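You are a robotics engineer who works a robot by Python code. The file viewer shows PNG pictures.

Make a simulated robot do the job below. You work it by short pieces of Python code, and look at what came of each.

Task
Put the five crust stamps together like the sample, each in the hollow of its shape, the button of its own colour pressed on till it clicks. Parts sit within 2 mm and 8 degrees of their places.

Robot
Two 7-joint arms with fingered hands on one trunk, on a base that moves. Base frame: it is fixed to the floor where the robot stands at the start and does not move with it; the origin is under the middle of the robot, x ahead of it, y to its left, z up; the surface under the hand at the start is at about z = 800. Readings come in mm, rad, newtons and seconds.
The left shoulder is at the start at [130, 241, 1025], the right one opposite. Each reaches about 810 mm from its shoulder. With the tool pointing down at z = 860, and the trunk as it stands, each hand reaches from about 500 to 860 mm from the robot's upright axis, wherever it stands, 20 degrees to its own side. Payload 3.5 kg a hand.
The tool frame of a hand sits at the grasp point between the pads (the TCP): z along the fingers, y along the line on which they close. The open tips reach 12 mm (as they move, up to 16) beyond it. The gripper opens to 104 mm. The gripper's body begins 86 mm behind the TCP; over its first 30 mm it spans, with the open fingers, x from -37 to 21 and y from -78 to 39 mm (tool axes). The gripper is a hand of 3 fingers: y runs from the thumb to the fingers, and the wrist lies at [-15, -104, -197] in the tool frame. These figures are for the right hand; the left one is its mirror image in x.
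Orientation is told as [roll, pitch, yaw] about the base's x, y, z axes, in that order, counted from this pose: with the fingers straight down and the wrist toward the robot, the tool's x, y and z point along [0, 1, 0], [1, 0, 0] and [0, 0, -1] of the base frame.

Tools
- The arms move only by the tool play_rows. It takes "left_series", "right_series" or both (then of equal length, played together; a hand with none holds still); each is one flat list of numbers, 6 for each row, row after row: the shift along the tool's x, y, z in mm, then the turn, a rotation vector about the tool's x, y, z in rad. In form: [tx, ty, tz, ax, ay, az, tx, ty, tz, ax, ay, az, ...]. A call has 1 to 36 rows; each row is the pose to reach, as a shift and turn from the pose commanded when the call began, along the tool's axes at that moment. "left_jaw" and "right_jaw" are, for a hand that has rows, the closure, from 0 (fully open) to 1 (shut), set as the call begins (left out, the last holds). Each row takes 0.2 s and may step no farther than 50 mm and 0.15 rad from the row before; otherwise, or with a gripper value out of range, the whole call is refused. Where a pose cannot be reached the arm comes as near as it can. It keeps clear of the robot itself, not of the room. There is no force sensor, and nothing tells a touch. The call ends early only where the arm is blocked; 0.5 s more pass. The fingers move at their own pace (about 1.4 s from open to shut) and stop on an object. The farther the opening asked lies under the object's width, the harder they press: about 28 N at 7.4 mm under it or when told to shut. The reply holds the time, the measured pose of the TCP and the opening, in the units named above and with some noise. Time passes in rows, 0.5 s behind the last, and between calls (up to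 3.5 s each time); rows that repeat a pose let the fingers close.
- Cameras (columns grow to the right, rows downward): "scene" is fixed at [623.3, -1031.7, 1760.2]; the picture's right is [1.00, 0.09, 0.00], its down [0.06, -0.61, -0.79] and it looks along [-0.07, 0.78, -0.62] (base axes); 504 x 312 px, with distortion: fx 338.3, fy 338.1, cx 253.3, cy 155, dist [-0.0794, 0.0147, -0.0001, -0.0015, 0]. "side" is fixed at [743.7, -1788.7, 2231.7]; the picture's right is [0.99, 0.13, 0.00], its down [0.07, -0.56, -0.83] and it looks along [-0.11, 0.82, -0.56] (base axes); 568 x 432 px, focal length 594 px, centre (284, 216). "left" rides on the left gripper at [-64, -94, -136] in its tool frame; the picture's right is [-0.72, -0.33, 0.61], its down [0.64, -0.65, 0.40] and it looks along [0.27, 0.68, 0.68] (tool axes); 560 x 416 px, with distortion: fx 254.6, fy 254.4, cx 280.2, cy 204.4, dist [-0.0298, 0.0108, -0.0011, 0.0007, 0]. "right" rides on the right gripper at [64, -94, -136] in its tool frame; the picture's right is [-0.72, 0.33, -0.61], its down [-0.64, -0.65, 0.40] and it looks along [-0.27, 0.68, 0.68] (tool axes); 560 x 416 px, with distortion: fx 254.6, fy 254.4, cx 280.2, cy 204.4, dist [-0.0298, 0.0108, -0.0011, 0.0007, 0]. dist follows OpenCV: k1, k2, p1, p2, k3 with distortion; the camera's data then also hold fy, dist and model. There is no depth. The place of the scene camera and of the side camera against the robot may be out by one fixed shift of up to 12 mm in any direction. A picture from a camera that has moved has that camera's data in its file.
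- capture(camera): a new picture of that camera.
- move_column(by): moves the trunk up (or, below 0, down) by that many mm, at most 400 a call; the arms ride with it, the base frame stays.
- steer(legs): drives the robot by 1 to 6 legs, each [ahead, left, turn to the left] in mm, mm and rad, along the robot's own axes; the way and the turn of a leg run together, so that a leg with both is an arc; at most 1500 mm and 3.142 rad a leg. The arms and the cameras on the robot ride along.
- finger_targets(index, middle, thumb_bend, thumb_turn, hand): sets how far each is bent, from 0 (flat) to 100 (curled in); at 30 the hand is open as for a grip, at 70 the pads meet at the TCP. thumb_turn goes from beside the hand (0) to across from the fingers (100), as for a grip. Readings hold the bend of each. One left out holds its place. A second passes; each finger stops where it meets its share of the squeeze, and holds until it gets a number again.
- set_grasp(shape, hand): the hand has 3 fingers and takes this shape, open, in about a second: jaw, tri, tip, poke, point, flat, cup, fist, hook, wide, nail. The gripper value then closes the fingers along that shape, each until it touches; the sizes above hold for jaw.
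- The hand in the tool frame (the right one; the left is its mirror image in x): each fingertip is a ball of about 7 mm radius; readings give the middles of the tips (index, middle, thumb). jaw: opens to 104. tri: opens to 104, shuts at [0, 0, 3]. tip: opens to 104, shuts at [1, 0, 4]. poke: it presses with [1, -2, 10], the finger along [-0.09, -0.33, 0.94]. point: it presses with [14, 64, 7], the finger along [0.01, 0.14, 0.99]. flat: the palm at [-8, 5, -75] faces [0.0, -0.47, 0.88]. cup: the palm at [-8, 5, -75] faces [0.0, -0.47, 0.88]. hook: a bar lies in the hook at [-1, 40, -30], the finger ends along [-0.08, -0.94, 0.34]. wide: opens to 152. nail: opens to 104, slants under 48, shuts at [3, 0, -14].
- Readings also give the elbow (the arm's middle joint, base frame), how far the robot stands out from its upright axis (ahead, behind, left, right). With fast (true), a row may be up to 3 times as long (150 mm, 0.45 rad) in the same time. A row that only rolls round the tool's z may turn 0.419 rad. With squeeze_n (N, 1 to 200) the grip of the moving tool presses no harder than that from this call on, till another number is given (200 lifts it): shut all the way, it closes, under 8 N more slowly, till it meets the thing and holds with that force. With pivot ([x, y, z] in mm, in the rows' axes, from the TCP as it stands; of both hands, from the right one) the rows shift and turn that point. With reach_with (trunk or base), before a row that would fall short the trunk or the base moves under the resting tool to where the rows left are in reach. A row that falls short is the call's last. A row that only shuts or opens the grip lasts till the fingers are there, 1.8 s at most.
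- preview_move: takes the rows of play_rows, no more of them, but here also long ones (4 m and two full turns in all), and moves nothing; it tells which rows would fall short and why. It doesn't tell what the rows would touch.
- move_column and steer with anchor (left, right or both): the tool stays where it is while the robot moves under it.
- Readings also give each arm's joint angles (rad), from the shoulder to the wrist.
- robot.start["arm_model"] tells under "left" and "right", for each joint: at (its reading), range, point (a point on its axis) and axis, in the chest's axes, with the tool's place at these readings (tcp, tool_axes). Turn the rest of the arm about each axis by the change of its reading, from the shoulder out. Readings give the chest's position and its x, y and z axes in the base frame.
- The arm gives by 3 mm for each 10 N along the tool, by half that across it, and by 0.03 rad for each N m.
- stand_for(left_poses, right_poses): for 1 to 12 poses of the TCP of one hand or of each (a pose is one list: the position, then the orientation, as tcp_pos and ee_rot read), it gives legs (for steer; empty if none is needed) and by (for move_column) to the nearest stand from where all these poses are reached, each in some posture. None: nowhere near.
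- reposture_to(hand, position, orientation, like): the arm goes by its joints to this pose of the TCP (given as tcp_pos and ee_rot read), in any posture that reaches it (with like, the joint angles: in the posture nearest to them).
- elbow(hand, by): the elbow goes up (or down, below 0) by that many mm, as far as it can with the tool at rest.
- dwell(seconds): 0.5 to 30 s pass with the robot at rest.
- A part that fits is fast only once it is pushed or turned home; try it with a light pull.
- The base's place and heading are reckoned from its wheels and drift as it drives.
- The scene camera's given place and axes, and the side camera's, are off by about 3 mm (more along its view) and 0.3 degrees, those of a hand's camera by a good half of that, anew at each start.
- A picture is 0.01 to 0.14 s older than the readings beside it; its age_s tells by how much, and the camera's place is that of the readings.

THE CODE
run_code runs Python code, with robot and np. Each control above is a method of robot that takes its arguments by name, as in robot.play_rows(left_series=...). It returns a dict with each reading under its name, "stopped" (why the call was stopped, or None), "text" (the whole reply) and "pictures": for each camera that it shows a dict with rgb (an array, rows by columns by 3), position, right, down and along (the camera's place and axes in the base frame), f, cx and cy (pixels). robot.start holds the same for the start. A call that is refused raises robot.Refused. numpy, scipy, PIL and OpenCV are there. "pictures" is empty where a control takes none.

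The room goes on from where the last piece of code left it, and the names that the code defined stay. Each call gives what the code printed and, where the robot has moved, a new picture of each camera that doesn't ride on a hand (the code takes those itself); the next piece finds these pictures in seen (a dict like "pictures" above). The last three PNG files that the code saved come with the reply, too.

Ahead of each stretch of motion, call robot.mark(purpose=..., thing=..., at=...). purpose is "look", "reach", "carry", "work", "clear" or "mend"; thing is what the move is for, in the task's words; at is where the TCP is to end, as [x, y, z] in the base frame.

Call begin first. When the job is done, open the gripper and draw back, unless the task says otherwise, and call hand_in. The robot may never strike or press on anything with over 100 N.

Request:
begin()

```text
The code runs in /workdir/runs/start0.
clock: 0.0
left_tcp_pos: [411.7, 263.5, 1078.1]
left_ee_rot: [-0.001, 0.001, 0.0]
left_finger_gap: 103.7
left_shape: jaw
left_bend: [30.0, 30.0, 30.0, 97.0]
left_fingertips: [[-5.7, 58.2, 2.2], [10.6, 58.9, 4.4], [0.3, -58.4, 1.8]]
left_joint angles: [2.243, 1.068, -0.869, 2.217, 1.737, -2.011, 1.136]
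left_elbow: [279.5, 494.0, 1100.3]
right_tcp_pos: [535.9, -199.8, 1086.2]
right_ee_rot: [0.002, -0.001, 0.001]
right_finger_gap: 103.4
right_shape: jaw
right_bend: [30.0, 30.0, 30.0, 97.0]
right_fingertips: [[6.2, 57.3, 3.1], [-10.7, 59.7, 3.4], [0.0, -58.5, 1.9]]
right_joint angles: [2.107, 0.684, -0.911, 1.838, 1.333, -2.011, 0.991]
right_elbow: [367.1, -414.9, 1096.9]
trunk travel left (down, up): [-125.0, 629.0]
robot x, y, heading: [-3.7, -1.2, 0.002]
stands out: [611.0, 240.0, 567.0, 489.0]
chest position: [111.0, -0.5, 1031.3]
chest axes: [[0.9513, 0.0, -0.3082], [0.0, 1.0, 0.0], [0.3082, 0.0, 0.9513]]
at 0 s; pictures: scene, side
```

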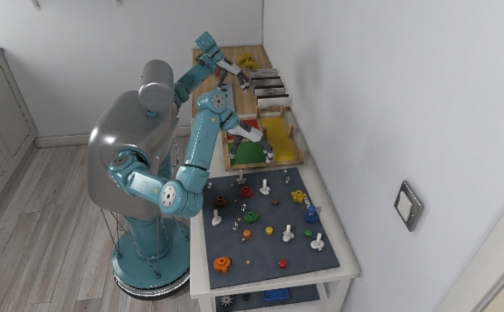

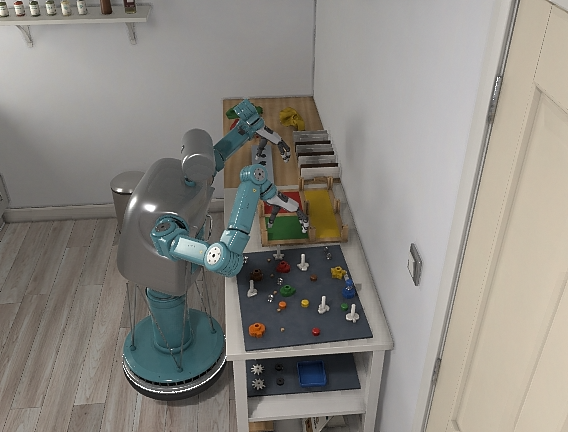

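```python
import cv2, os
from PIL import Image
print(robot.start.keys())
for k,v in robot.start.items():
    if k not in ('pictures','text'): print(k, v)
pics=robot.start['pictures']
for k,v in pics.items(): print(k,{a:b for a,b in v.items() if a!='rgb'})
def save(name,img,box=None,s=1):
    im=Image.fromarray(np.asarray(img).astype(np.uint8))
    if box: im=im.crop(box)
    im=im.resize((int(im.width*s),int(im.height*s)),Image.LANCZOS)
    im.save(name)
save('a.png',pics['scene']['rgb'],(180,150,380,312),6)
save('b.png',pics['side']['rgb'],(215,230,405,400),6)
r=robot.capture(camera='right')
print(r.keys())
print(r['text'])
save('c.png',r['pictures']['right']['rgb'],None,2)
```

```text
dict_keys(['stopped', 'text', 'clock', 'left_tcp_pos', 'left_ee_rot', 'left_finger_gap', 'left_shape', 'left_bend', 'left_fingertips', 'left_joint angles', 'left_elbow', 'right_tcp_pos', 'right_ee_rot', 'right_finger_gap', 'right_shape', 'right_bend', 'right_fingertips', 'right_joint angles', 'right_elbow', 'trunk travel left (down, up)', 'robot x, y, heading', 'stands out', 'chest position', 'chest axes', 'pictures', 'arm_model'])
stopped None
clock 0.0
left_tcp_pos [411.7, 263.5, 1078.1]
left_ee_rot [-0.001, 0.001, 0.0]
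left_finger_gap 103.7
left_shape jaw
left_bend [30.0, 30.0, 30.0, 97.0]
left_fingertips [[-5.7, 58.2, 2.2], [10.6, 58.9, 4.4], [0.3, -58.4, 1.8]]
left_joint angles [2.243, 1.068, -0.869, 2.217, 1.737, -2.011, 1.136]
left_elbow [279.5, 494.0, 1100.3]
right_tcp_pos [535.9, -199.8, 1086.2]
right_ee_rot [0.002, -0.001, 0.001]
right_finger_gap 103.4
right_shape jaw
right_bend [30.0, 30.0, 30.0, 97.0]
right_fingertips [[6.2, 57.3, 3.1], [-10.7, 59.7, 3.4], [0.0, -58.5, 1.9]]
right_joint angles [2.107, 0.684, -0.911, 1.838, 1.333, -2.011, 0.991]
right_elbow [367.1, -414.9, 1096.9]
trunk travel left (down, up) [-125.0, 629.0]
robot x, y, heading [-3.7, -1.2, 0.002]
stands out [611.0, 240.0, 567.0, 489.0]
chest position [111.0, -0.5, 1031.3]
chest axes [[0.9513, 0.0, -0.3082], [0.0, 1.0, 0.0], [0.3082, 0.0, 0.9513]]
arm_model {'left': {'at': [2.2424, 1.06832, -0.86882, 2.2157, 1.73608, -2.0101, 1.13569], 'range': [[-1.15192, 2.96706], [-0.40143, 2.56563], [-2.56563, 2.56563], [0.03491, 2.51327], [-2.86234, 2.86234], [-2.00713, 2.00713], [-3.00197, 3.00197]], 'point': [[20.0, 173.5, 0.0], [20.0, 240.5, 0.0], [54.1, 319.8, 27.1], [137.2, 494.3, 116.9], [136.5, 434.9, 189.2], [112.1, 279.6, 294.6], [157.1, 279.6, 263.0]], 'axis': [[0.0, -1.0, 0.0], [-0.6222, 0.0, 0.7828], [-0.377, -0.8764, -0.2997], [0.9181, -0.3109, -0.2457], [0.129, 0.8207, -0.5565], [-0.5207, -0.4216, -0.7424], [-0.8187, -0.0001, 0.5742]], 'slides': [False, False, False, False, False, False, False], 'tcp': [272.2, 264.5, 139.2], 'tool_axes': [[-0.0001, 1.0, 0.0], [0.9513, 0.0001, 0.3083], [0.3083, 0.0, -0.9513]]}, 'right': {'at': [2.10679, 0.68434, -0.91124, 1.83853, 1.33308, -2.00992, 0.99135], 'range': [[-1.15192, 2.96706], [-0.40143, 2.56563], [-2.56563, 2.56563], [0.03491, 2.51327], [-2.86234, 2.86234], [-2.00713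, 2.00713], [-3.00197, 3.00197]], 'point': [[20.0, -173.5, 0.0], [20.0, -240.5, 0.0], [80.3, -297.7, 35.8], [224.3, -413.6, 141.8], [237.9, -358.9, 216.6], [225.9, -215.5, 339.5], [270.9, -215.5, 307.9]], 'axis': [[0.0, -1.0, 0.0], [0.5107, 0.0, -0.8598], [0.6662, -0.6322, 0.3957], [-0.7366, -0.4748, 0.4816], [-0.0638, 0.7578, 0.6494], [0.4809, -0.5469, 0.6853], [0.8186, 0.0, -0.5744]], 'slides': [False, False, False, False, False, False, False], 'tcp': [386.0, -200.4, 184.0], 'tool_axes': [[-0.0005, 1.0, -0.0007], [0.9514, 0.0007, 0.3081], [0.3081, -0.0005, -0.9514]]}}
scene {'position': array([  623.3, -1031.7,  1760.2]), 'right': array([0.9959, 0.0909, 0.    ]), 'down': array([ 0.0561, -0.6146, -0.7868]), 'along': array([-0.0715,  0.7836, -0.6172]), 'f': 338.3, 'cx': 253.3, 'cy': 155.0, 'fy': 338.1, 'dist': array([-0.0794,  0.0147, -0.0001, -0.0015,  0.    ]), 'model': 'radial', 'age_s': 0.074}
right {'position': array([ 440.3, -135.6, 1224.8]), 'right': array([ 0.325 , -0.7186,  0.6148]), 'down': array([-0.6514, -0.6414, -0.4054]), 'along': array([ 0.6857, -0.2687, -0.6765]), 'f': 254.6, 'cx': 280.2, 'cy': 204.4, 'fy': 254.4, 'dist': array([-0.0298,  0.0108, -0.0011,  0.0007,  0.    ]), 'model': 'radial', 'age_s': 0.025}
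left {'position': array([ 318.6,  200.5, 1215.4]), 'right': array([-0.3268, -0.7196, -0.6127]), 'down': array([-0.6521,  0.6409, -0.4049]), 'along': array([ 0.6841,  0.2671, -0.6787]), 'f': 254.6, 'cx': 280.2, 'cy': 204.4, 'fy': 254.4, 'dist': array([-0.0298,  0.0108, -0.0011,  0.0007,  0.    ]), 'model': 'radial', 'age_s': 0.04}
side {'position': array([  743.7, -1788.7,  2231.7]), 'right': array([0.9913, 0.1313, 0.    ]), 'down': array([ 0.0741, -0.56  , -0.8252]), 'along': array([-0.1083,  0.818 , -0.5649]), 'f': 593.5, 'cx': 284.0, 'cy': 216.0, 'age_s': 0.079}
dict_keys(['stopped', 'text', 'taken', 'pictures'])
taken
at 0 s; pictures: a.png, b.png, c.png
```

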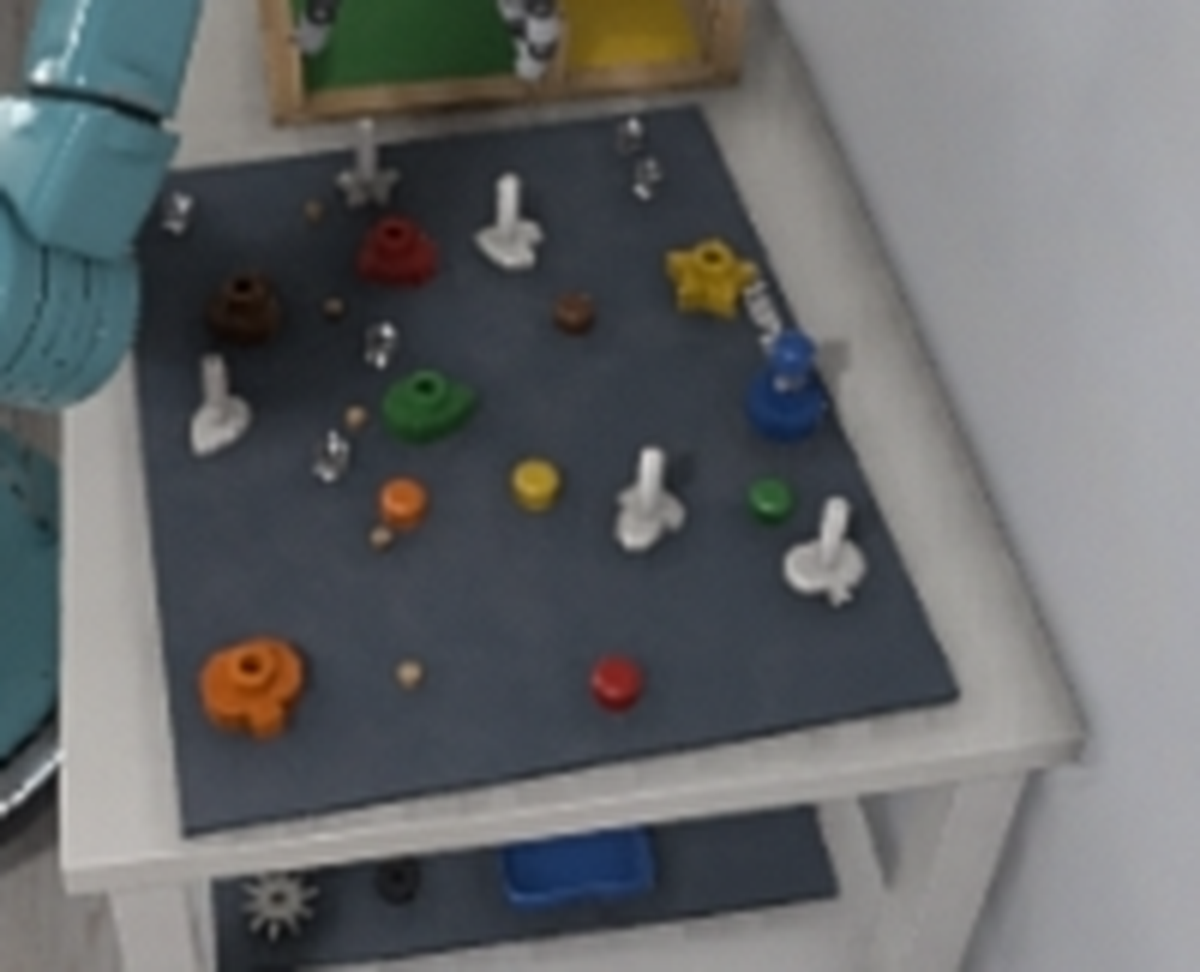

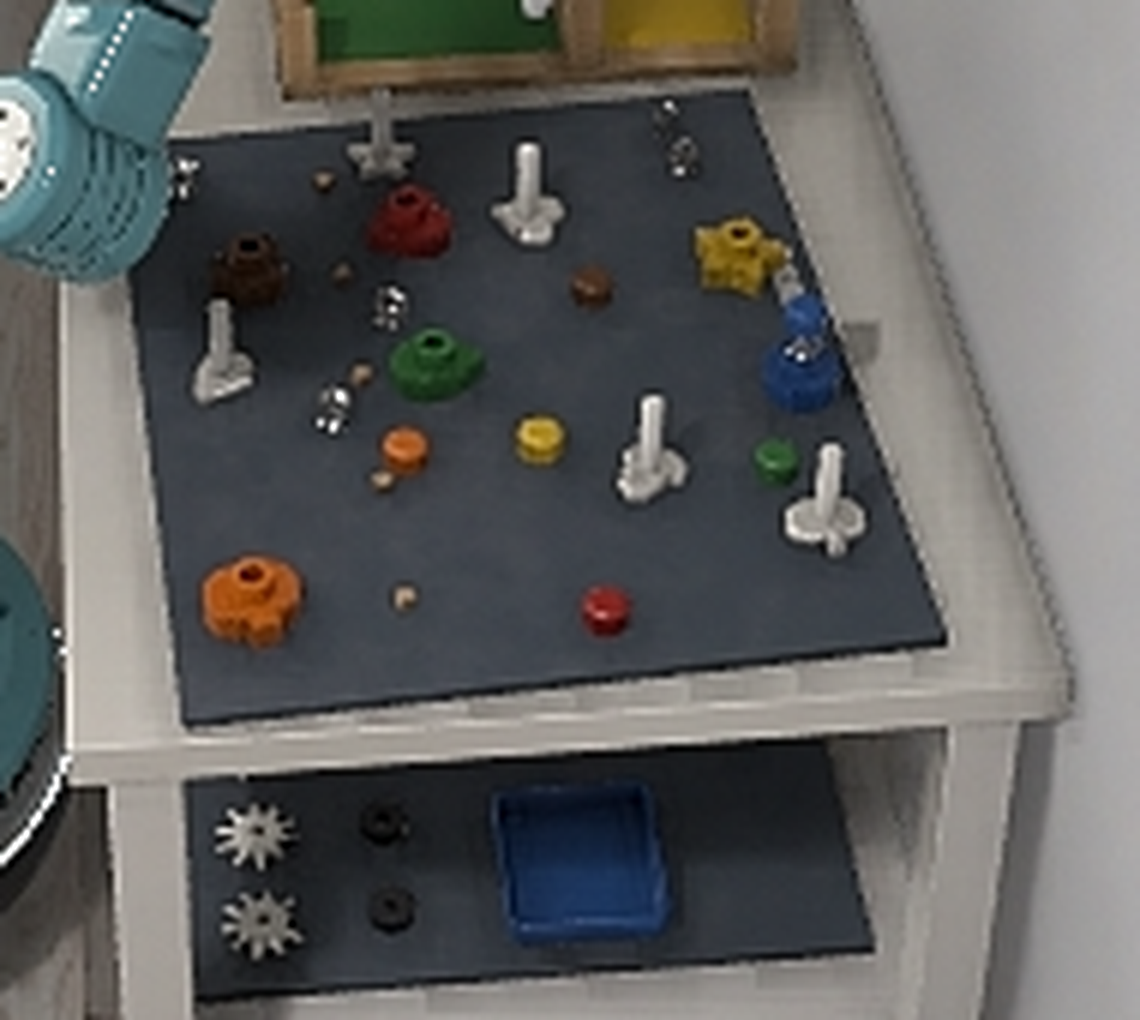

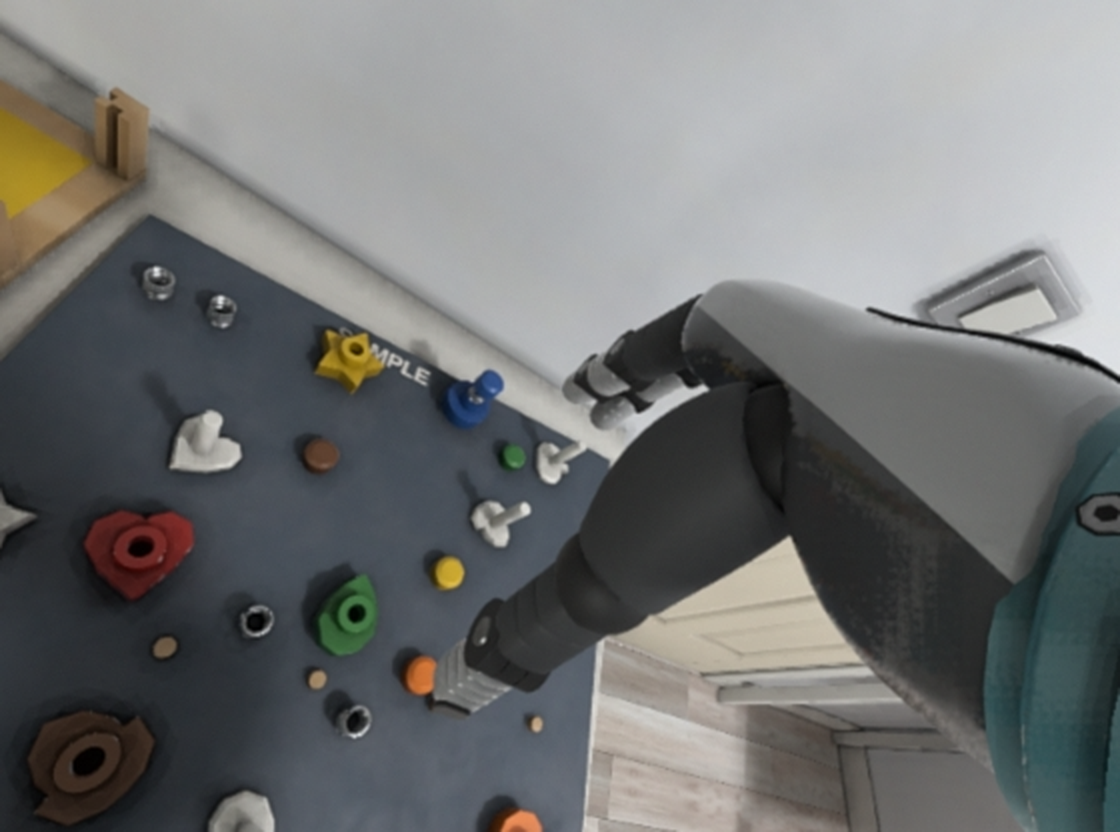

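```python
def cap(cam,n=6):
    L=[];P=[]
    for i in range(n):
        p=robot.capture(camera=cam)['pictures'][cam]; L.append(p['rgb'].astype(float)); P.append(p)
    q=dict(P[-1]); q['rgb']=np.mean(L,0)
    for k in ('position','right','down','along'): q[k]=np.mean([p[k] for p in P],0)
    q['all']=L
    return q
R0=cap('right',8); S0=cap('scene',8); D0=cap('side',8); L0=cap('left',2)
print(np.std(R0['all'],0).mean(),np.std(S0['all'],0).mean(),np.std(D0['all'],0).mean())
save('a.png',R0['rgb'],(140,140,310,300),7)
save('b.png',R0['rgb'],(0,230,200,416),6)
save('c.png',L0['rgb'],None,2)
```

```text
4.666668690656927 0.697334306135399 0.702930702969715
at 0 s; pictures: a.png, b.png, c.png
```

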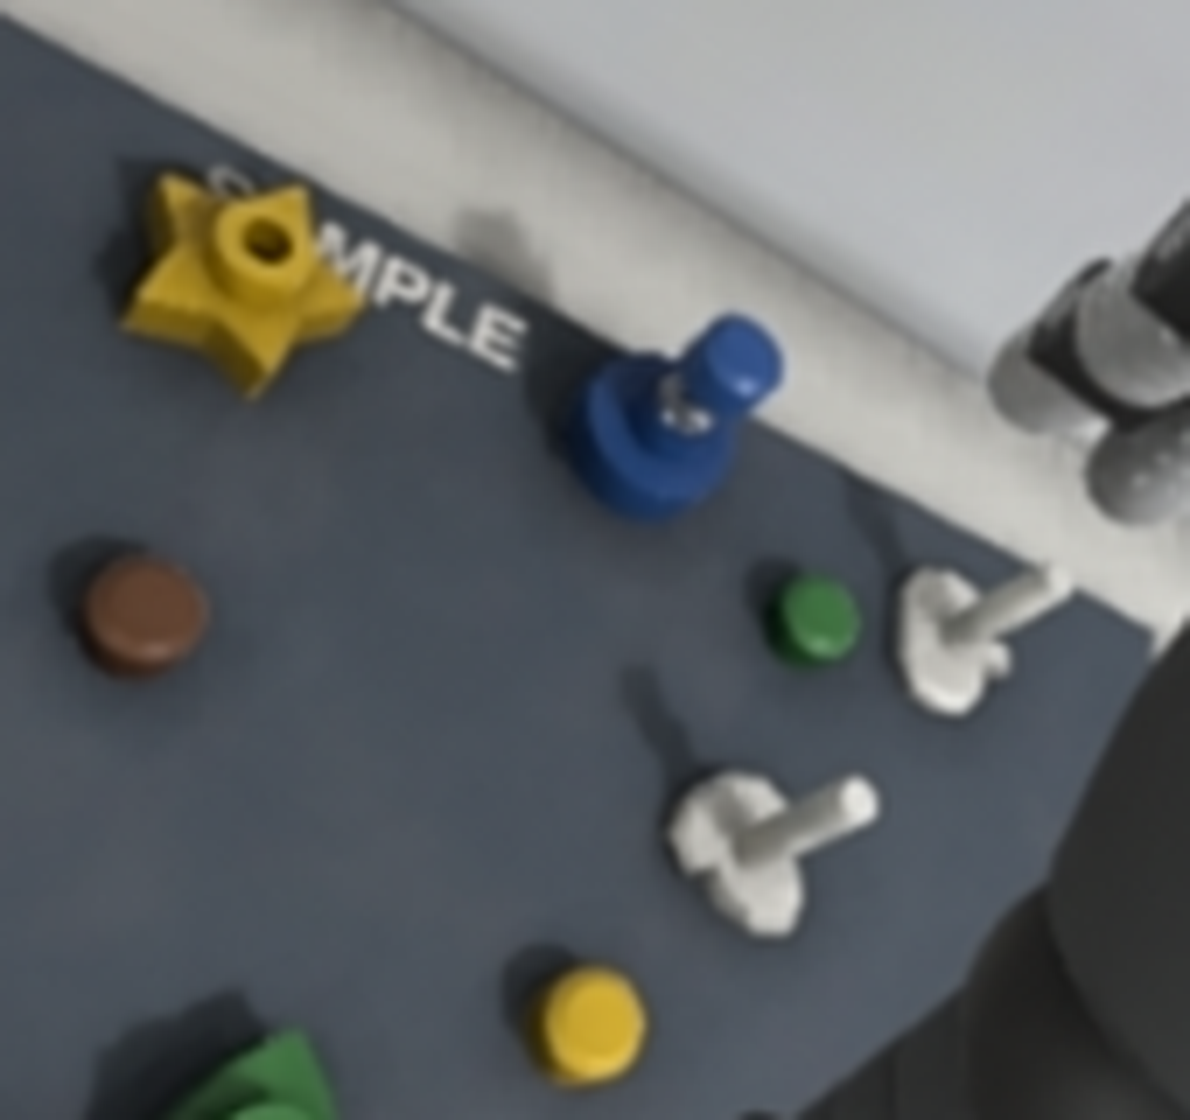

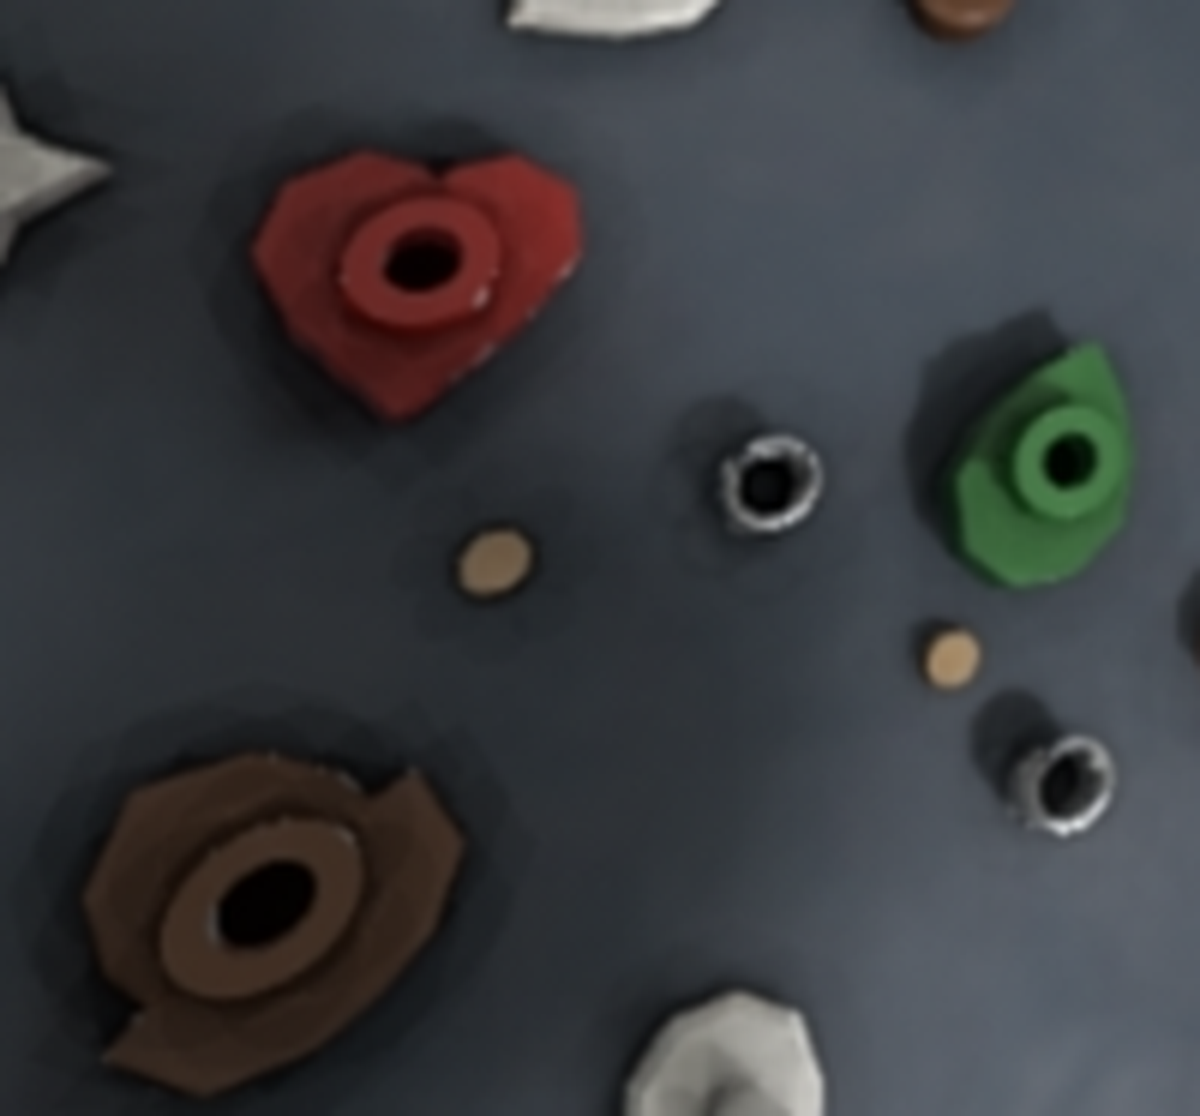

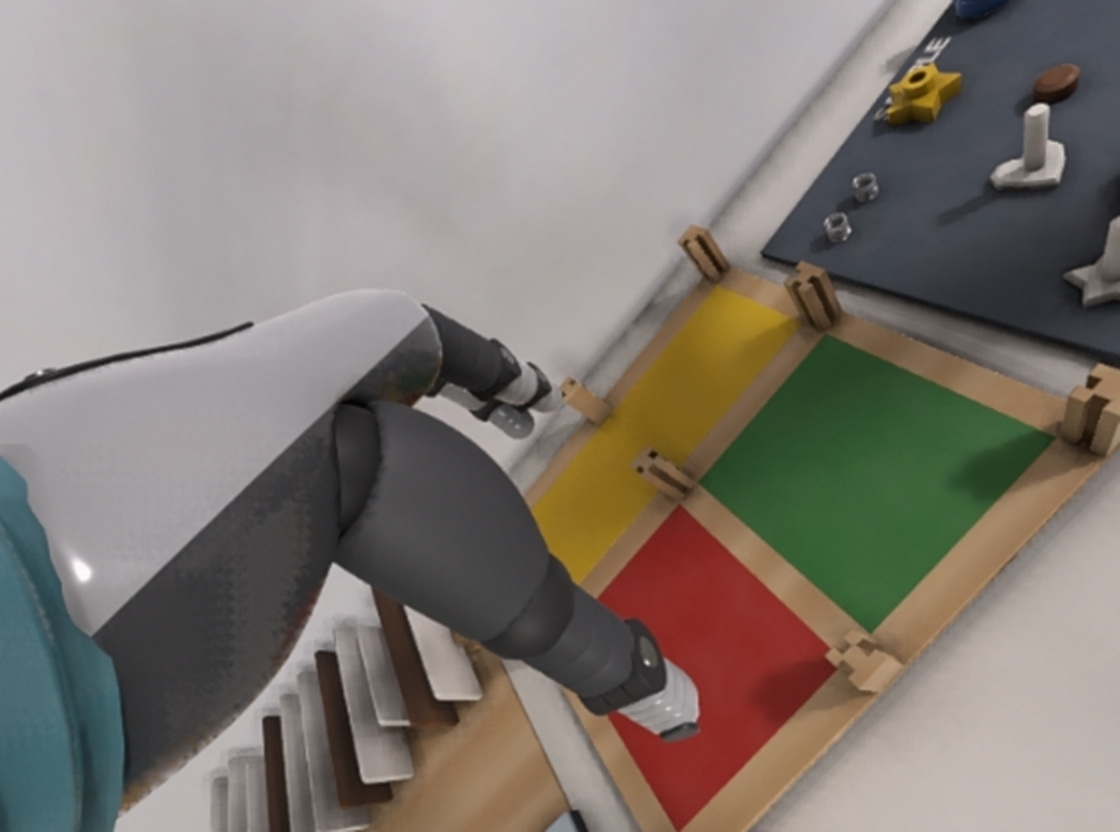

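```python
save('a.png',S0['rgb'],(180,30,320,180),7)
save('b.png',D0['rgb'],(210,90,370,250),7)
def Kd(p):
    K=np.array([[p['f'],0,p['cx']],[0,p.get('fy',p['f']),p['cy']],[0,0,1.]]); d=np.array(p.get('dist',np.zeros(5)),float)
    return K,d
def Rm(p):
    M=np.array([p['right'],p['down'],p['along']],float)
    U,s,Vt=np.linalg.svd(M); return U@Vt
def proj(p,X):
    X=np.atleast_2d(np.asarray(X,float)); K,d=Kd(p)
    c=(X-p['position'])@Rm(p).T
    x=c[:,0]/c[:,2]; y=c[:,1]/c[:,2]; r2=x*x+y*y
    k=1+d[0]*r2+d[1]*r2**2+d[4]*r2**3
    xd=x*k+2*d[2]*x*y+d[3]*(r2+2*x*x); yd=y*k+d[2]*(r2+2*y*y)+2*d[3]*x*y
    return np.stack([K[0,0]*xd+K[0,2],K[1,1]*yd+K[1,2]],1)
def ray(p,uv):
    K,d=Kd(p); uv=np.atleast_2d(np.asarray(uv,float))
    n=cv2.undistortPointsIter(uv.reshape(-1,1,2),K,d,None,None,(cv2.TERM_CRITERIA_COUNT|cv2.TERM_CRITERIA_EPS,50,1e-10)).reshape(-1,2)
    v=np.c_[n,np.ones(len(n))]@Rm(p); return v/np.linalg.norm(v,axis=1,keepdims=True)
def onz(p,uv,z):
    v=ray(p,uv); t=(z-p['position'][2])/v[:,2]; return p['position']+v*t[:,None]
def tri(obs):
    A=np.zeros((3,3));b=np.zeros(3)
    for p,uv in obs:
        v=ray(p,uv)[0]; M=np.eye(3)-np.outer(v,v); A+=M; b+=M@p['position']
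    X=np.linalg.solve(A,b)
    return X,[np.round(proj(p,X)[0]-uv,1) for p,uv in obs]
def rect(p,x0,x1,y0,y1,z,s):
    # top view: up = +x, left = +y
    xs=np.arange(x1,x0,-1/s); ys=np.arange(y1,y0,-1/s)
    Y,X=np.meshgrid(ys,xs)
    uv=proj(p,np.c_[X.ravel(),Y.ravel(),np.full(X.size,z)]).reshape(X.shape+(2,)).astype(np.float32)
    return np.clip(cv2.remap(p['rgb'].astype(np.float32),uv[...,0],uv[...,1],cv2.INTER_CUBIC),0,255)
def A(u,v): return np.array([180+(u+.5)/6-.5,150+(v+.5)/6-.5])
def B(u,v): return np.array([215+(u+.5)/6-.5,230+(v+.5)/6-.5])
def C(u,v): return np.array([(u+.5)/2-.5,(v+.5)/2-.5])
print('mat corner far-left',tri([(S0,A(697,106)),(D0,B(750,91)),(R0,C(151,215)),(L0,C(764,254))]))
print('mat corner far-right',tri([(S0,A(958,692)),(D0,B(945,637)),(R0,C(610,460))]))
print('red hole',tri([(S0,A(396,228)),(D0,B(412,194)),(R0,C(141,547))]))
print('green hole',tri([(S0,A(427,386)),(D0,B(435,341)),(R0,C(356,614))]))
print('yellow hole',tri([(S0,A(711,256)),(D0,B(740,230)),(R0,C(356,349)),(L0,C(919,76))]))
print('heart stem top',tri([(S0,A(509,178)),(D0,B(528,148)),(R0,C(212,419)),(L0,C(1040,108))]))
print('acorn stem top',tri([(S0,A(652,455)),(D0,B(653,402)),(R0,C(524,509))]))
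print('blue top',tri([(S0,A(793,345)),(D0,B(806,309)),(R0,C(491,382))]))
print('yellow btn',tri([(S0,A(536,478)),(D0,B(541,433)),(R0,C(450,572))]))
print('peg',tri([(S0,A(333,304)),(D0,B(343,270)),(R0,C(165,647))]))
print('spring',tri([(S0,A(380,333)),(D0,B(391,295)),(R0,C(258,620))]))
```

```text
mat corner far-left (array([707.89795283,  93.08008781, 813.67085981]), [array([0.7, 1.2]), array([-2.,  0.]), array([-1.2,  0.5]), array([-4.1, -1.8])])
mat corner far-right (array([ 845.07962049, -384.18983861,  816.55692862]), [array([0.8, 0.8]), array([-0.8, -0.7]), array([-0.3, -0.2])])
red hole (array([509.88798413, -89.17899156, 852.9246597 ]), [array([0.7, 0.6]), array([-1.6, -0.3]), array([ 1.5, -3.2])])
green hole (array([ 542.10562293, -216.80641887,  847.64738248]), [array([0.6, 0.5]), array([-1.2, -0.3]), array([ 0.4, -1.7])])
yellow hole (array([711.7750727 , -92.51636811, 846.81759096]), [array([0.4, 0.9]), array([-1.7,  0.1]), array([-0.6, -0. ]), array([-3.7, -1.1])])
heart stem top (array([578.87193194, -66.44104204, 878.07029221]), [array([0.2, 1.2]), array([-1.6, -0.3]), array([-1.5, -0.2]), array([-5.6, -1.7])])
acorn stem top (array([ 674.84936797, -283.68694944,  876.19273298]), [array([0.6, 0.8]), array([-1.1, -0.5]), array([ 0. , -1.3])])
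blue top (array([ 756.84163557, -197.44711345,  880.68566893]), [array([0.7, 0.9]), array([-1.1, -0.5]), array([-0.1, -1.1])])
yellow btn (array([ 610.89413848, -267.74345705,  830.76239712]), [array([0.7, 0.7]), array([-1.1, -0.5]), array([-0. , -0.8])])
peg (array([ 475.30178039, -136.46188368,  828.5156487 ]), [array([0.9, 0.5]), array([-1.2, -0.5]), array([ 0.3, -1. ])])
spring (array([ 509.31178111, -168.21387233,  838.8749532 ]), [array([0.9, 0.5]), array([-1.2, -0.4]), array([ 0.2, -0.8])])
at 0 s; pictures: a.png, b.png
```

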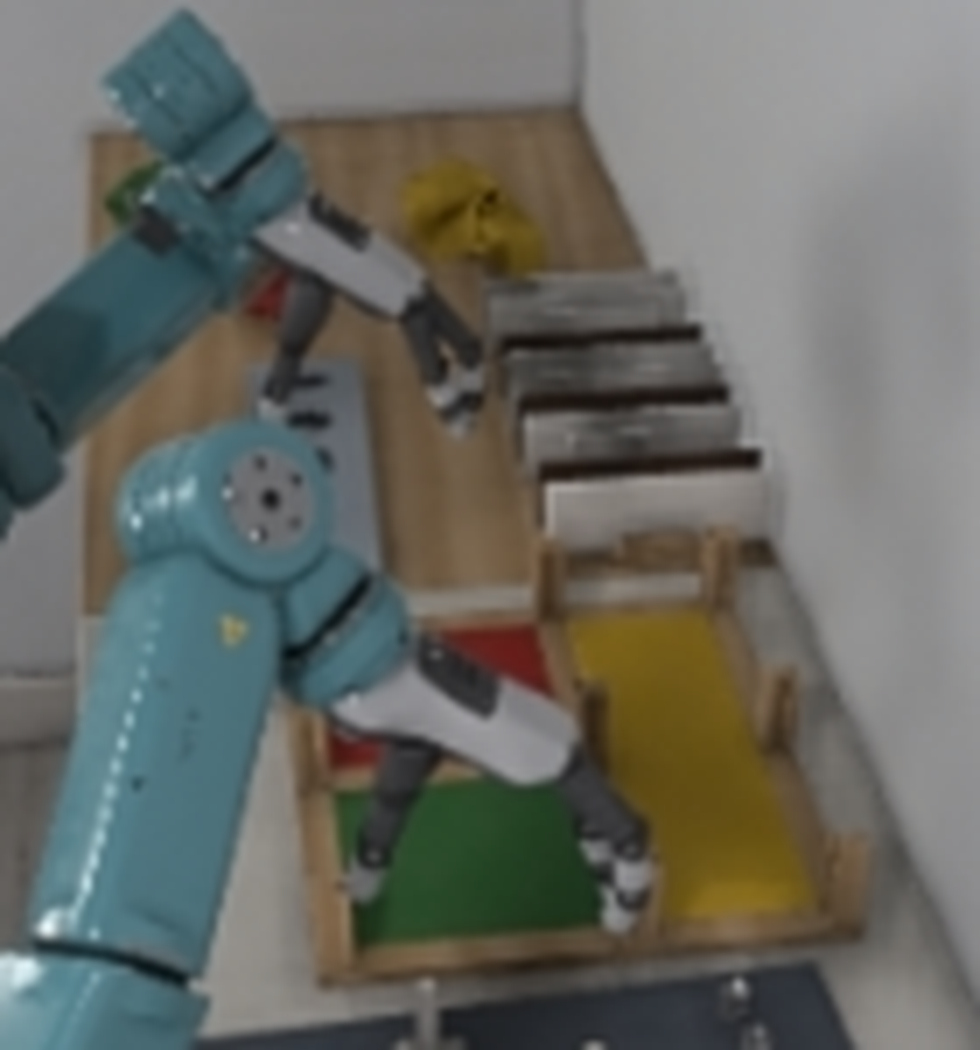

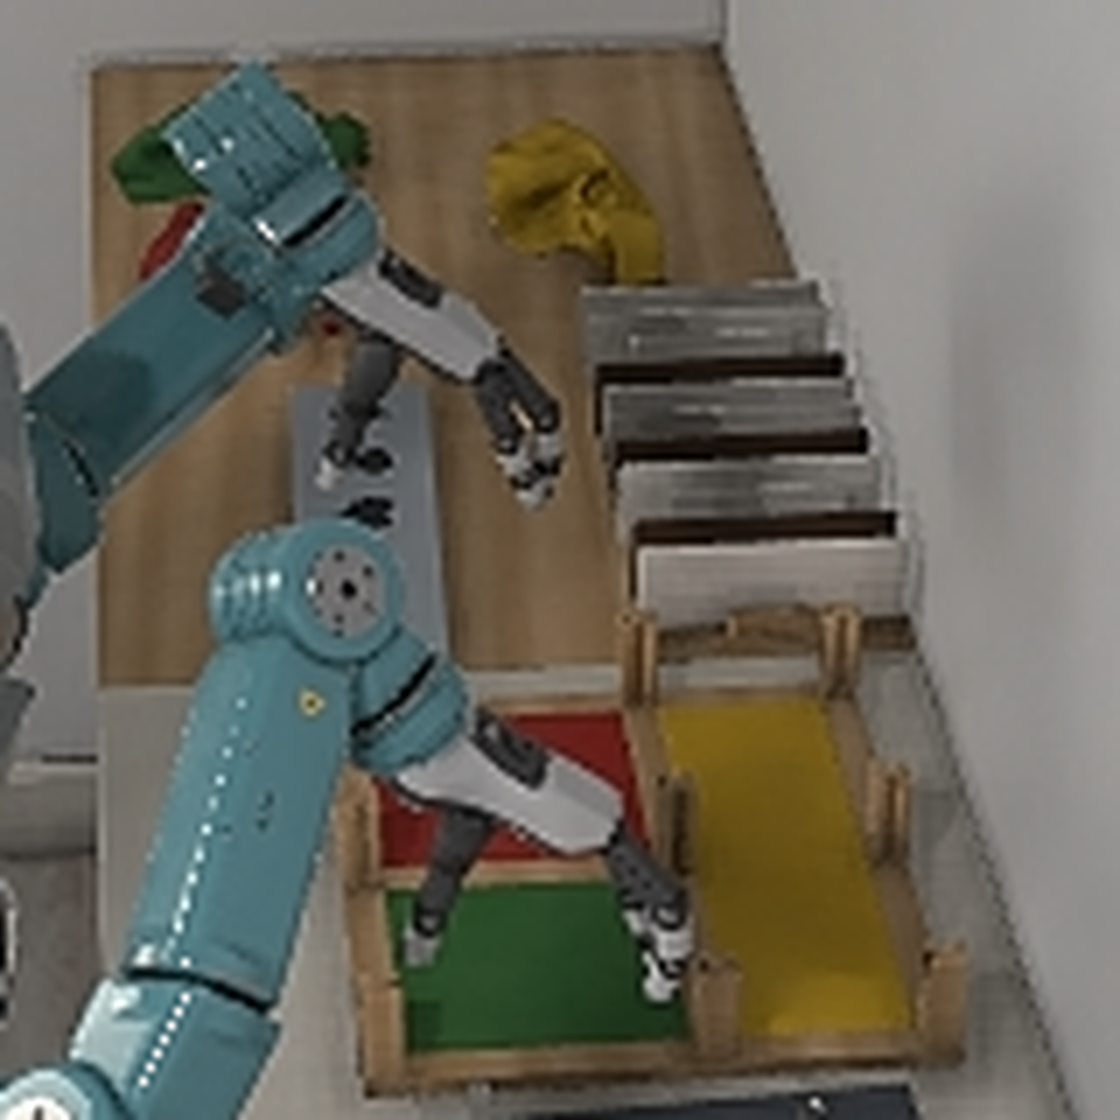

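```python
def grid(img,x0,x1,y0,y1,s,step=50,col=(255,255,0)):
    im=np.ascontiguousarray(img.astype(np.uint8))
    for x in np.arange(np.ceil(x0/step)*step,x1,step):
        r=int(round((x1-x)*s)); cv2.line(im,(0,r),(12,r),col,1); cv2.putText(im,str(int(x)),(14,r+4),0,0.4,col,1)
        for y in np.arange(np.ceil(y0/step)*step,y1,step):
            c=int(round((y1-y)*s)); cv2.drawMarker(im,(c,r),col,cv2.MARKER_CROSS,5,1)
    for y in np.arange(np.ceil(y0/step)*step,y1,step):
        c=int(round((y1-y)*s)); cv2.line(im,(c,0),(c,12),col,1); cv2.putText(im,str(int(y)),(c-12,24),0,0.4,col,1)
    return im
def gam(img,g=0.7): return 255*(np.clip(img,0,255)/255.)**g
bx=(280,880,-540,120)
for n,p in (('a.png',R0),('b.png',S0),('c.png',D0)):
    save(n,grid(gam(rect(p,*bx,820,1.8)),*bx,1.8))
```

```text
at 0 s; pictures: a.png, b.png, c.png
```

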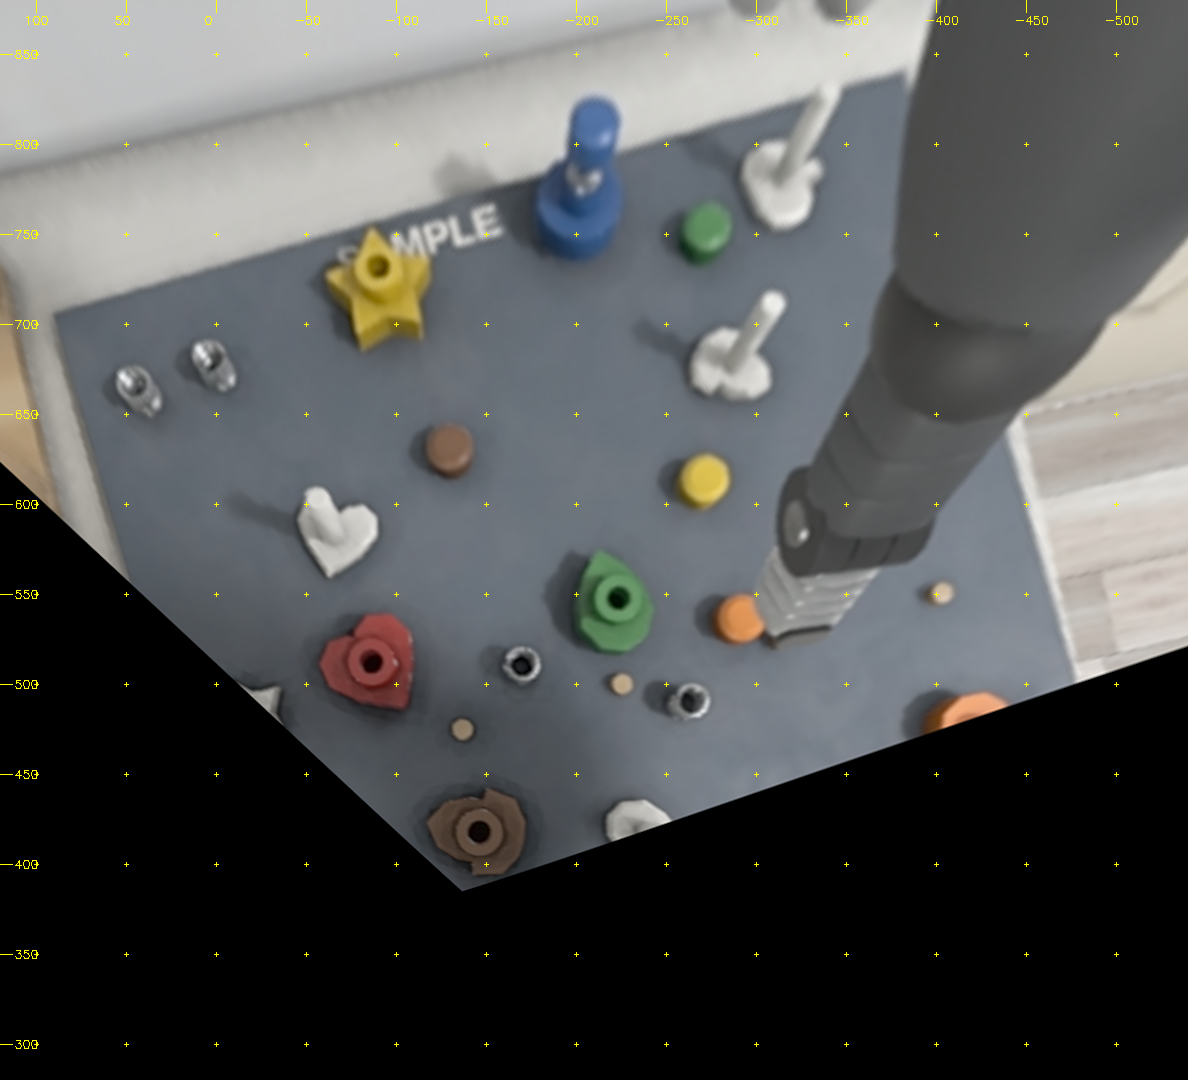

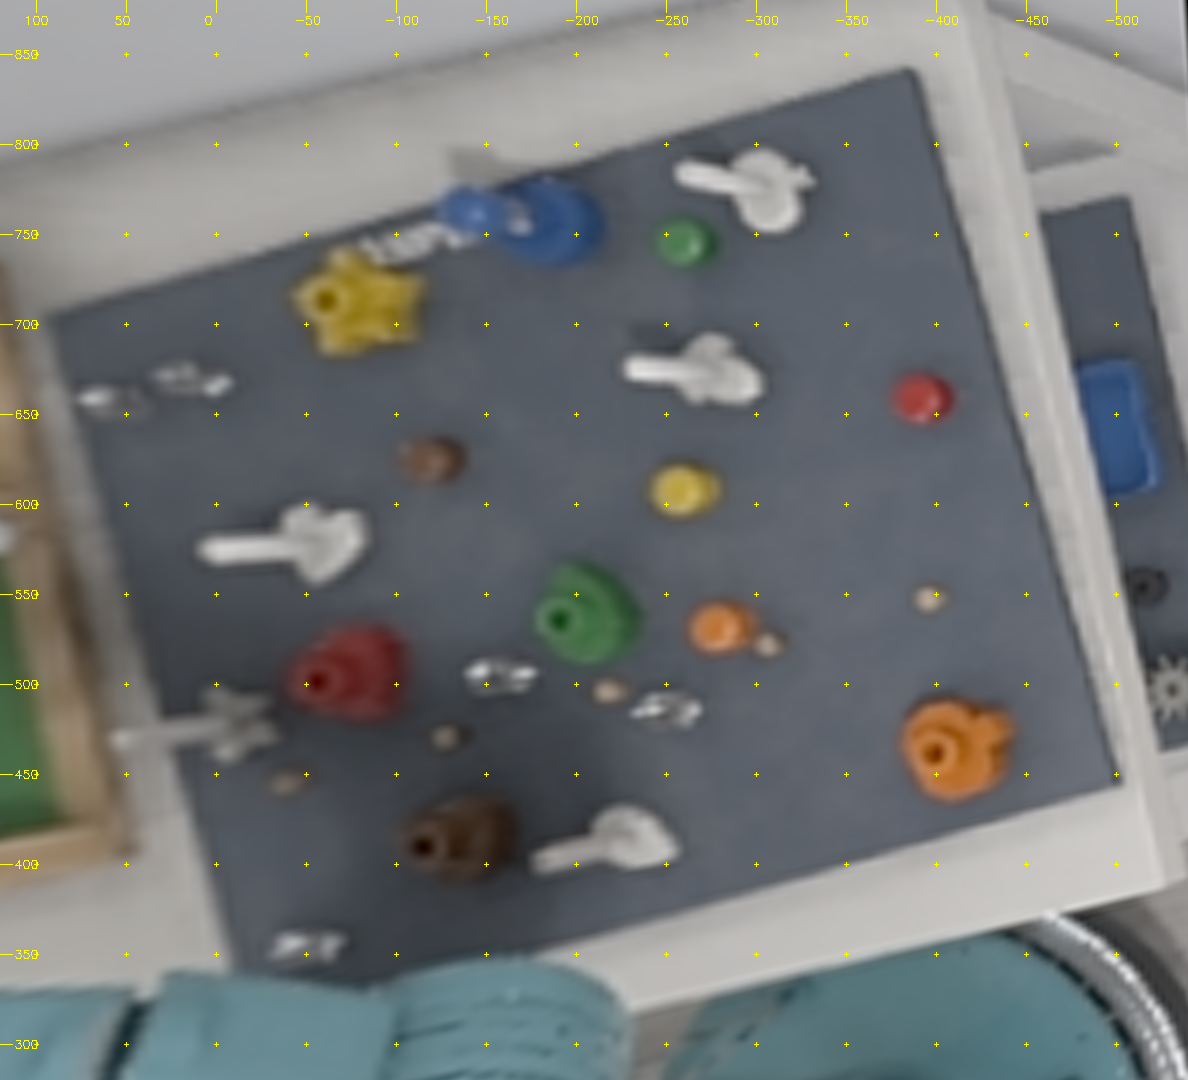

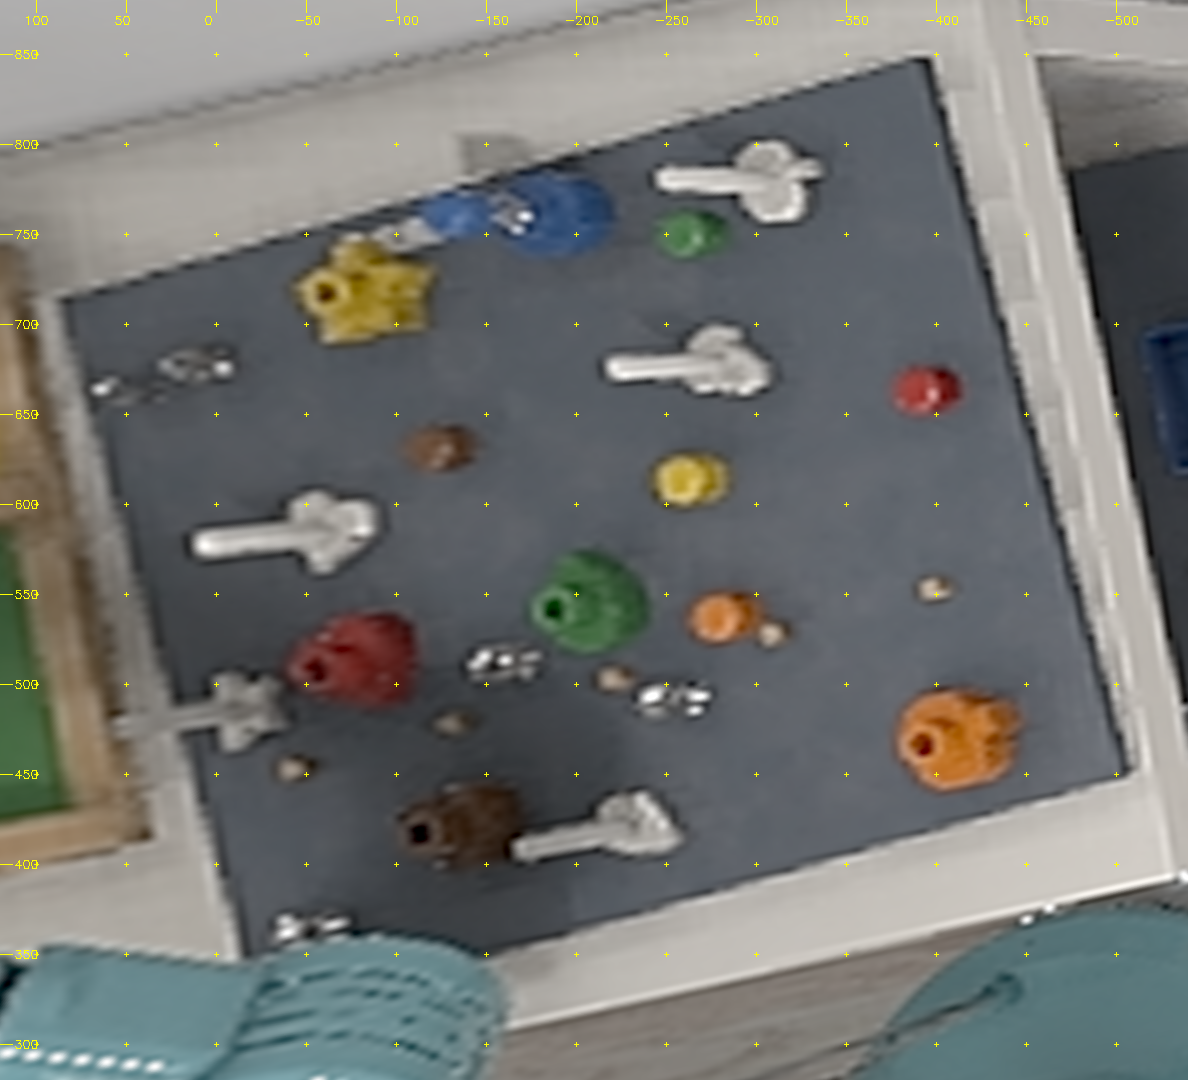

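```python
from scipy.spatial.transform import Rotation as Rot
from scipy.optimize import least_squares
R00=np.array([[0,1,0],[1,0,0],[0,0,-1.]]).T
def Rtool(rpy): return Rot.from_euler('xyz',rpy).as_matrix()@R00
P={'s_star':(481,-17),'s_heart':(579,-66),'s_acorn':(675,-284),'s_pump':(777,-313),'s_leaf':(417,-236),
'b_heart':(510,-89),'b_leaf':(542,-217),'b_star':(712,-92),'b_acorn':(418,-145),'b_pump':(465,-418),
'sp1':(659,40),'sp2':(675,0),'sp3':(509,-168),'sp4':(490,-262),'sp5':(360,-60),
'k_acorn':(630,-129),'k_star':(611,-268),'k_pump':(535,-290),'k_leaf':(747,-270),'k_heart':(660,-398),'sample':(757,-197)}
def pose(n,z,yaw): return [P[n][0],P[n][1],z,0,0,np.radians(yaw)]
for poses in ([pose('sp5',830,0),pose('s_pump',840,0),pose('b_pump',840,0),pose('sp1',830,0),pose('k_heart',825,0),pose('s_leaf',920,0)],
              [pose('sp5',830,0),pose('s_pump',840,0),pose('b_pump',840,0),pose('sp1',830,0),pose('b_acorn',840,-75),pose('s_acorn',840,75),pose('b_leaf',840,62),pose('s_leaf',840,-62)],
              [pose('sp5',830,0)],[pose('s_pump',840,0)],[pose('b_acorn',840,-75)],[pose('s_acorn',840,75)]):
    r=robot.stand_for(right_poses=poses); print(r['text'])
```

```text
legs: [[-75.0, -75.0, 0.0], [0.0, 0.0, 0.262]]
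by: -100.0
legs: [[0.0, -150.0, 0.0], [0.0, 0.0, 1.047]]
by: 200.0
legs: []
by: 100.0
legs: [[0.0, -75.0, 0.0], [0.0, 0.0, 0.524]]
by: 0.0
legs: []
by: 0.0
legs: [[75.0, -225.0, 0.0]]
by: 0.0
at 0 s; pictures: scene, side
```

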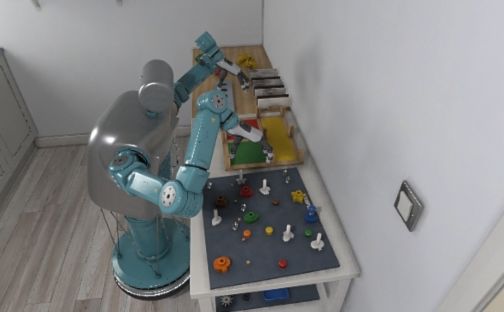

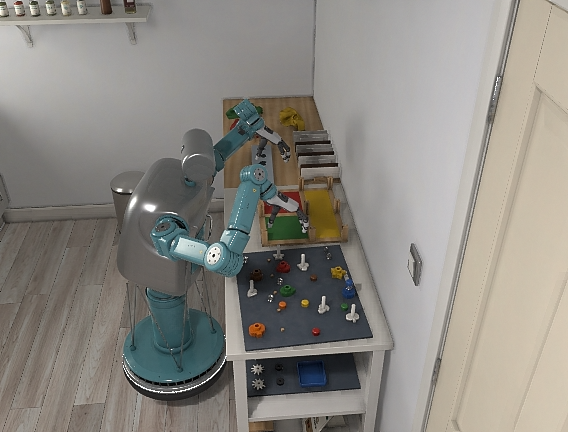

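```python
AM=robot.start['arm_model']
def rodr(a,t):
    K=np.array([[0,-a[2],a[1]],[a[2],0,-a[0]],[-a[1],a[0],0]]); return np.eye(3)+np.sin(t)*K+(1-np.cos(t))*K@K
class Arm:
    def __init__(s,side):
        m=AM[side]; s.q0=np.array(m['at']); s.rng=np.array(m['range']); s.pt=np.array(m['point']); s.ax=np.array(m['axis']); s.ax/=np.linalg.norm(s.ax,axis=1,keepdims=True)
        s.tcp=np.array(m['tcp']); s.T=np.array(m['tool_axes']).T
    def fk(s,q,full=False):
        R=np.eye(3);t=np.zeros(3);pts=[];axs=[]
        for i in range(7):
            pts.append(R@s.pt[i]+t); axs.append(R@s.ax[i])
            Ri=rodr(s.ax[i],q[i]-s.q0[i]); ti=s.pt[i]-Ri@s.pt[i]
            t=R@ti+t; R=R@Ri
        p=R@s.tcp+t; Rt=R@s.T
        return (p,Rt,np.array(pts),np.array(axs)) if full else (p,Rt)
    def ik(s,p,Rt,q=None,it=60,margin=0.03):
        q=s.q0.copy() if q is None else np.array(q,float)
        lo=s.rng[:,0]+margin; hi=s.rng[:,1]-margin; q=np.clip(q,lo,hi)
        for k in range(it):
            pc,Rc,pts,axs=s.fk(q,True)
            e=np.r_[(p-pc)/300,Rot.from_matrix(Rt@Rc.T).as_rotvec()]
            if np.linalg.norm(e)<1e-3: return q,True
            J=np.r_[np.cross(axs,pc-pts).T/300,axs.T]
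            free=np.ones(7,bool)
            for _ in range(3):
                Jf=J*free; dq=Jf.T@np.linalg.solve(Jf@Jf.T+1e-3*np.eye(6),e)
                bad=free&(((q<=lo+1e-9)&(dq<0))|((q>=hi-1e-9)&(dq>0)))
                if not bad.any(): break
                free&=~bad
            dq*=min(1,0.4/max(1e-9,np.abs(dq).max())); q=np.clip(q+dq,lo,hi)
        return q,False
AR=Arm('right');AL=Arm('left')
cp=np.array(robot.start['chest position']); cR=np.array(robot.start['chest axes']).T
p,Rt=AR.fk(robot.start['right_joint angles']); print(cp+cR@p, np.round(cR@Rt,3))
def yawrange(arm,cp,cR,xyz,y0=0):
    out=[]
    for sg in (1,-1):
        q=None
        for yw in range(y0,y0+sg*181,sg*10):
            q2,ok=arm.ik(cR.T@(np.array(xyz)-cp),cR.T@Rtool([0,0,np.radians(yw)]),q)
            if ok: q=q2; out.append(yw)
    out=sorted(set(out)); segs=[]
    for y in out:
        if segs and y-segs[-1][1]<=10: segs[-1][1]=y
        else: segs.append([y,y])
    return segs
import time
t=time.time()
for n in P: print(n,yawrange(AR,cp,cR,[*P[n],835]),yawrange(AR,cp,cR,[*P[n],910]),'L',yawrange(AL,cp,cR,[*P[n],835]))
print(time.time()-t)
```

```text
[ 534.84820525 -201.03258228 1087.47557263] [[-0.     1.    -0.001]
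 [ 1.     0.    -0.001]
 [-0.001 -0.001 -1.   ]]
s_star [[-100, 180]] [[-120, 180]] L [[-180, 100]]
s_heart [[-130, 170]] [[-120, 150]] L [[-130, 60]]
s_acorn [[-110, 90]] [[-110, 80]] L []
s_pump [[-60, 30]] [[-50, 20]] L []
s_leaf [[-90, -70], [50, 180]] [[-110, -60], [40, 180]] L [[-120, -40]]
b_heart [[-120, 180]] [[-120, 180]] L [[-160, 50]]
b_leaf [[-120, 180]] [[-130, 180]] L [[-90, -20]]
b_star [[-60, 80]] [[-60, 70]] L [[-50, 0]]
b_acorn [[-100, -80], [-60, -40], [60, 180]] [[-110, -30], [50, 180]] L [[-170, 10]]
b_pump [[-130, 180]] [[-140, 180]] L []
sp1 [[-50, 90]] [[-40, 90]] L [[-100, 80]]
sp2 [[-50, 90]] [[-50, 90]] L [[-90, 50]]
sp3 [[-110, 180]] [[-120, 180]] L [[-130, 10]]
sp4 [[-110, 180]] [[-120, 180]] L [[-80, -50]]
sp5 [[-90, -30], [90, 180]] [[-80, -20], [80, 180]] L [[-180, 50]]
k_acorn [[-120, 130]] [[-110, 120]] L [[-90, 10]]
k_star [[-150, 140]] [[-130, 130]] L []
k_pump [[-130, 180]] [[-130, 180]] L []
k_leaf [[-70, 50]] [[-70, 50]] L []
k_heart [[-120, 70]] [[-120, 70]] L []
sample [[-60, 50]] [[-60, 50]] L []
64.88474082946777
at 0 s; pictures: none, as the robot has not moved
```

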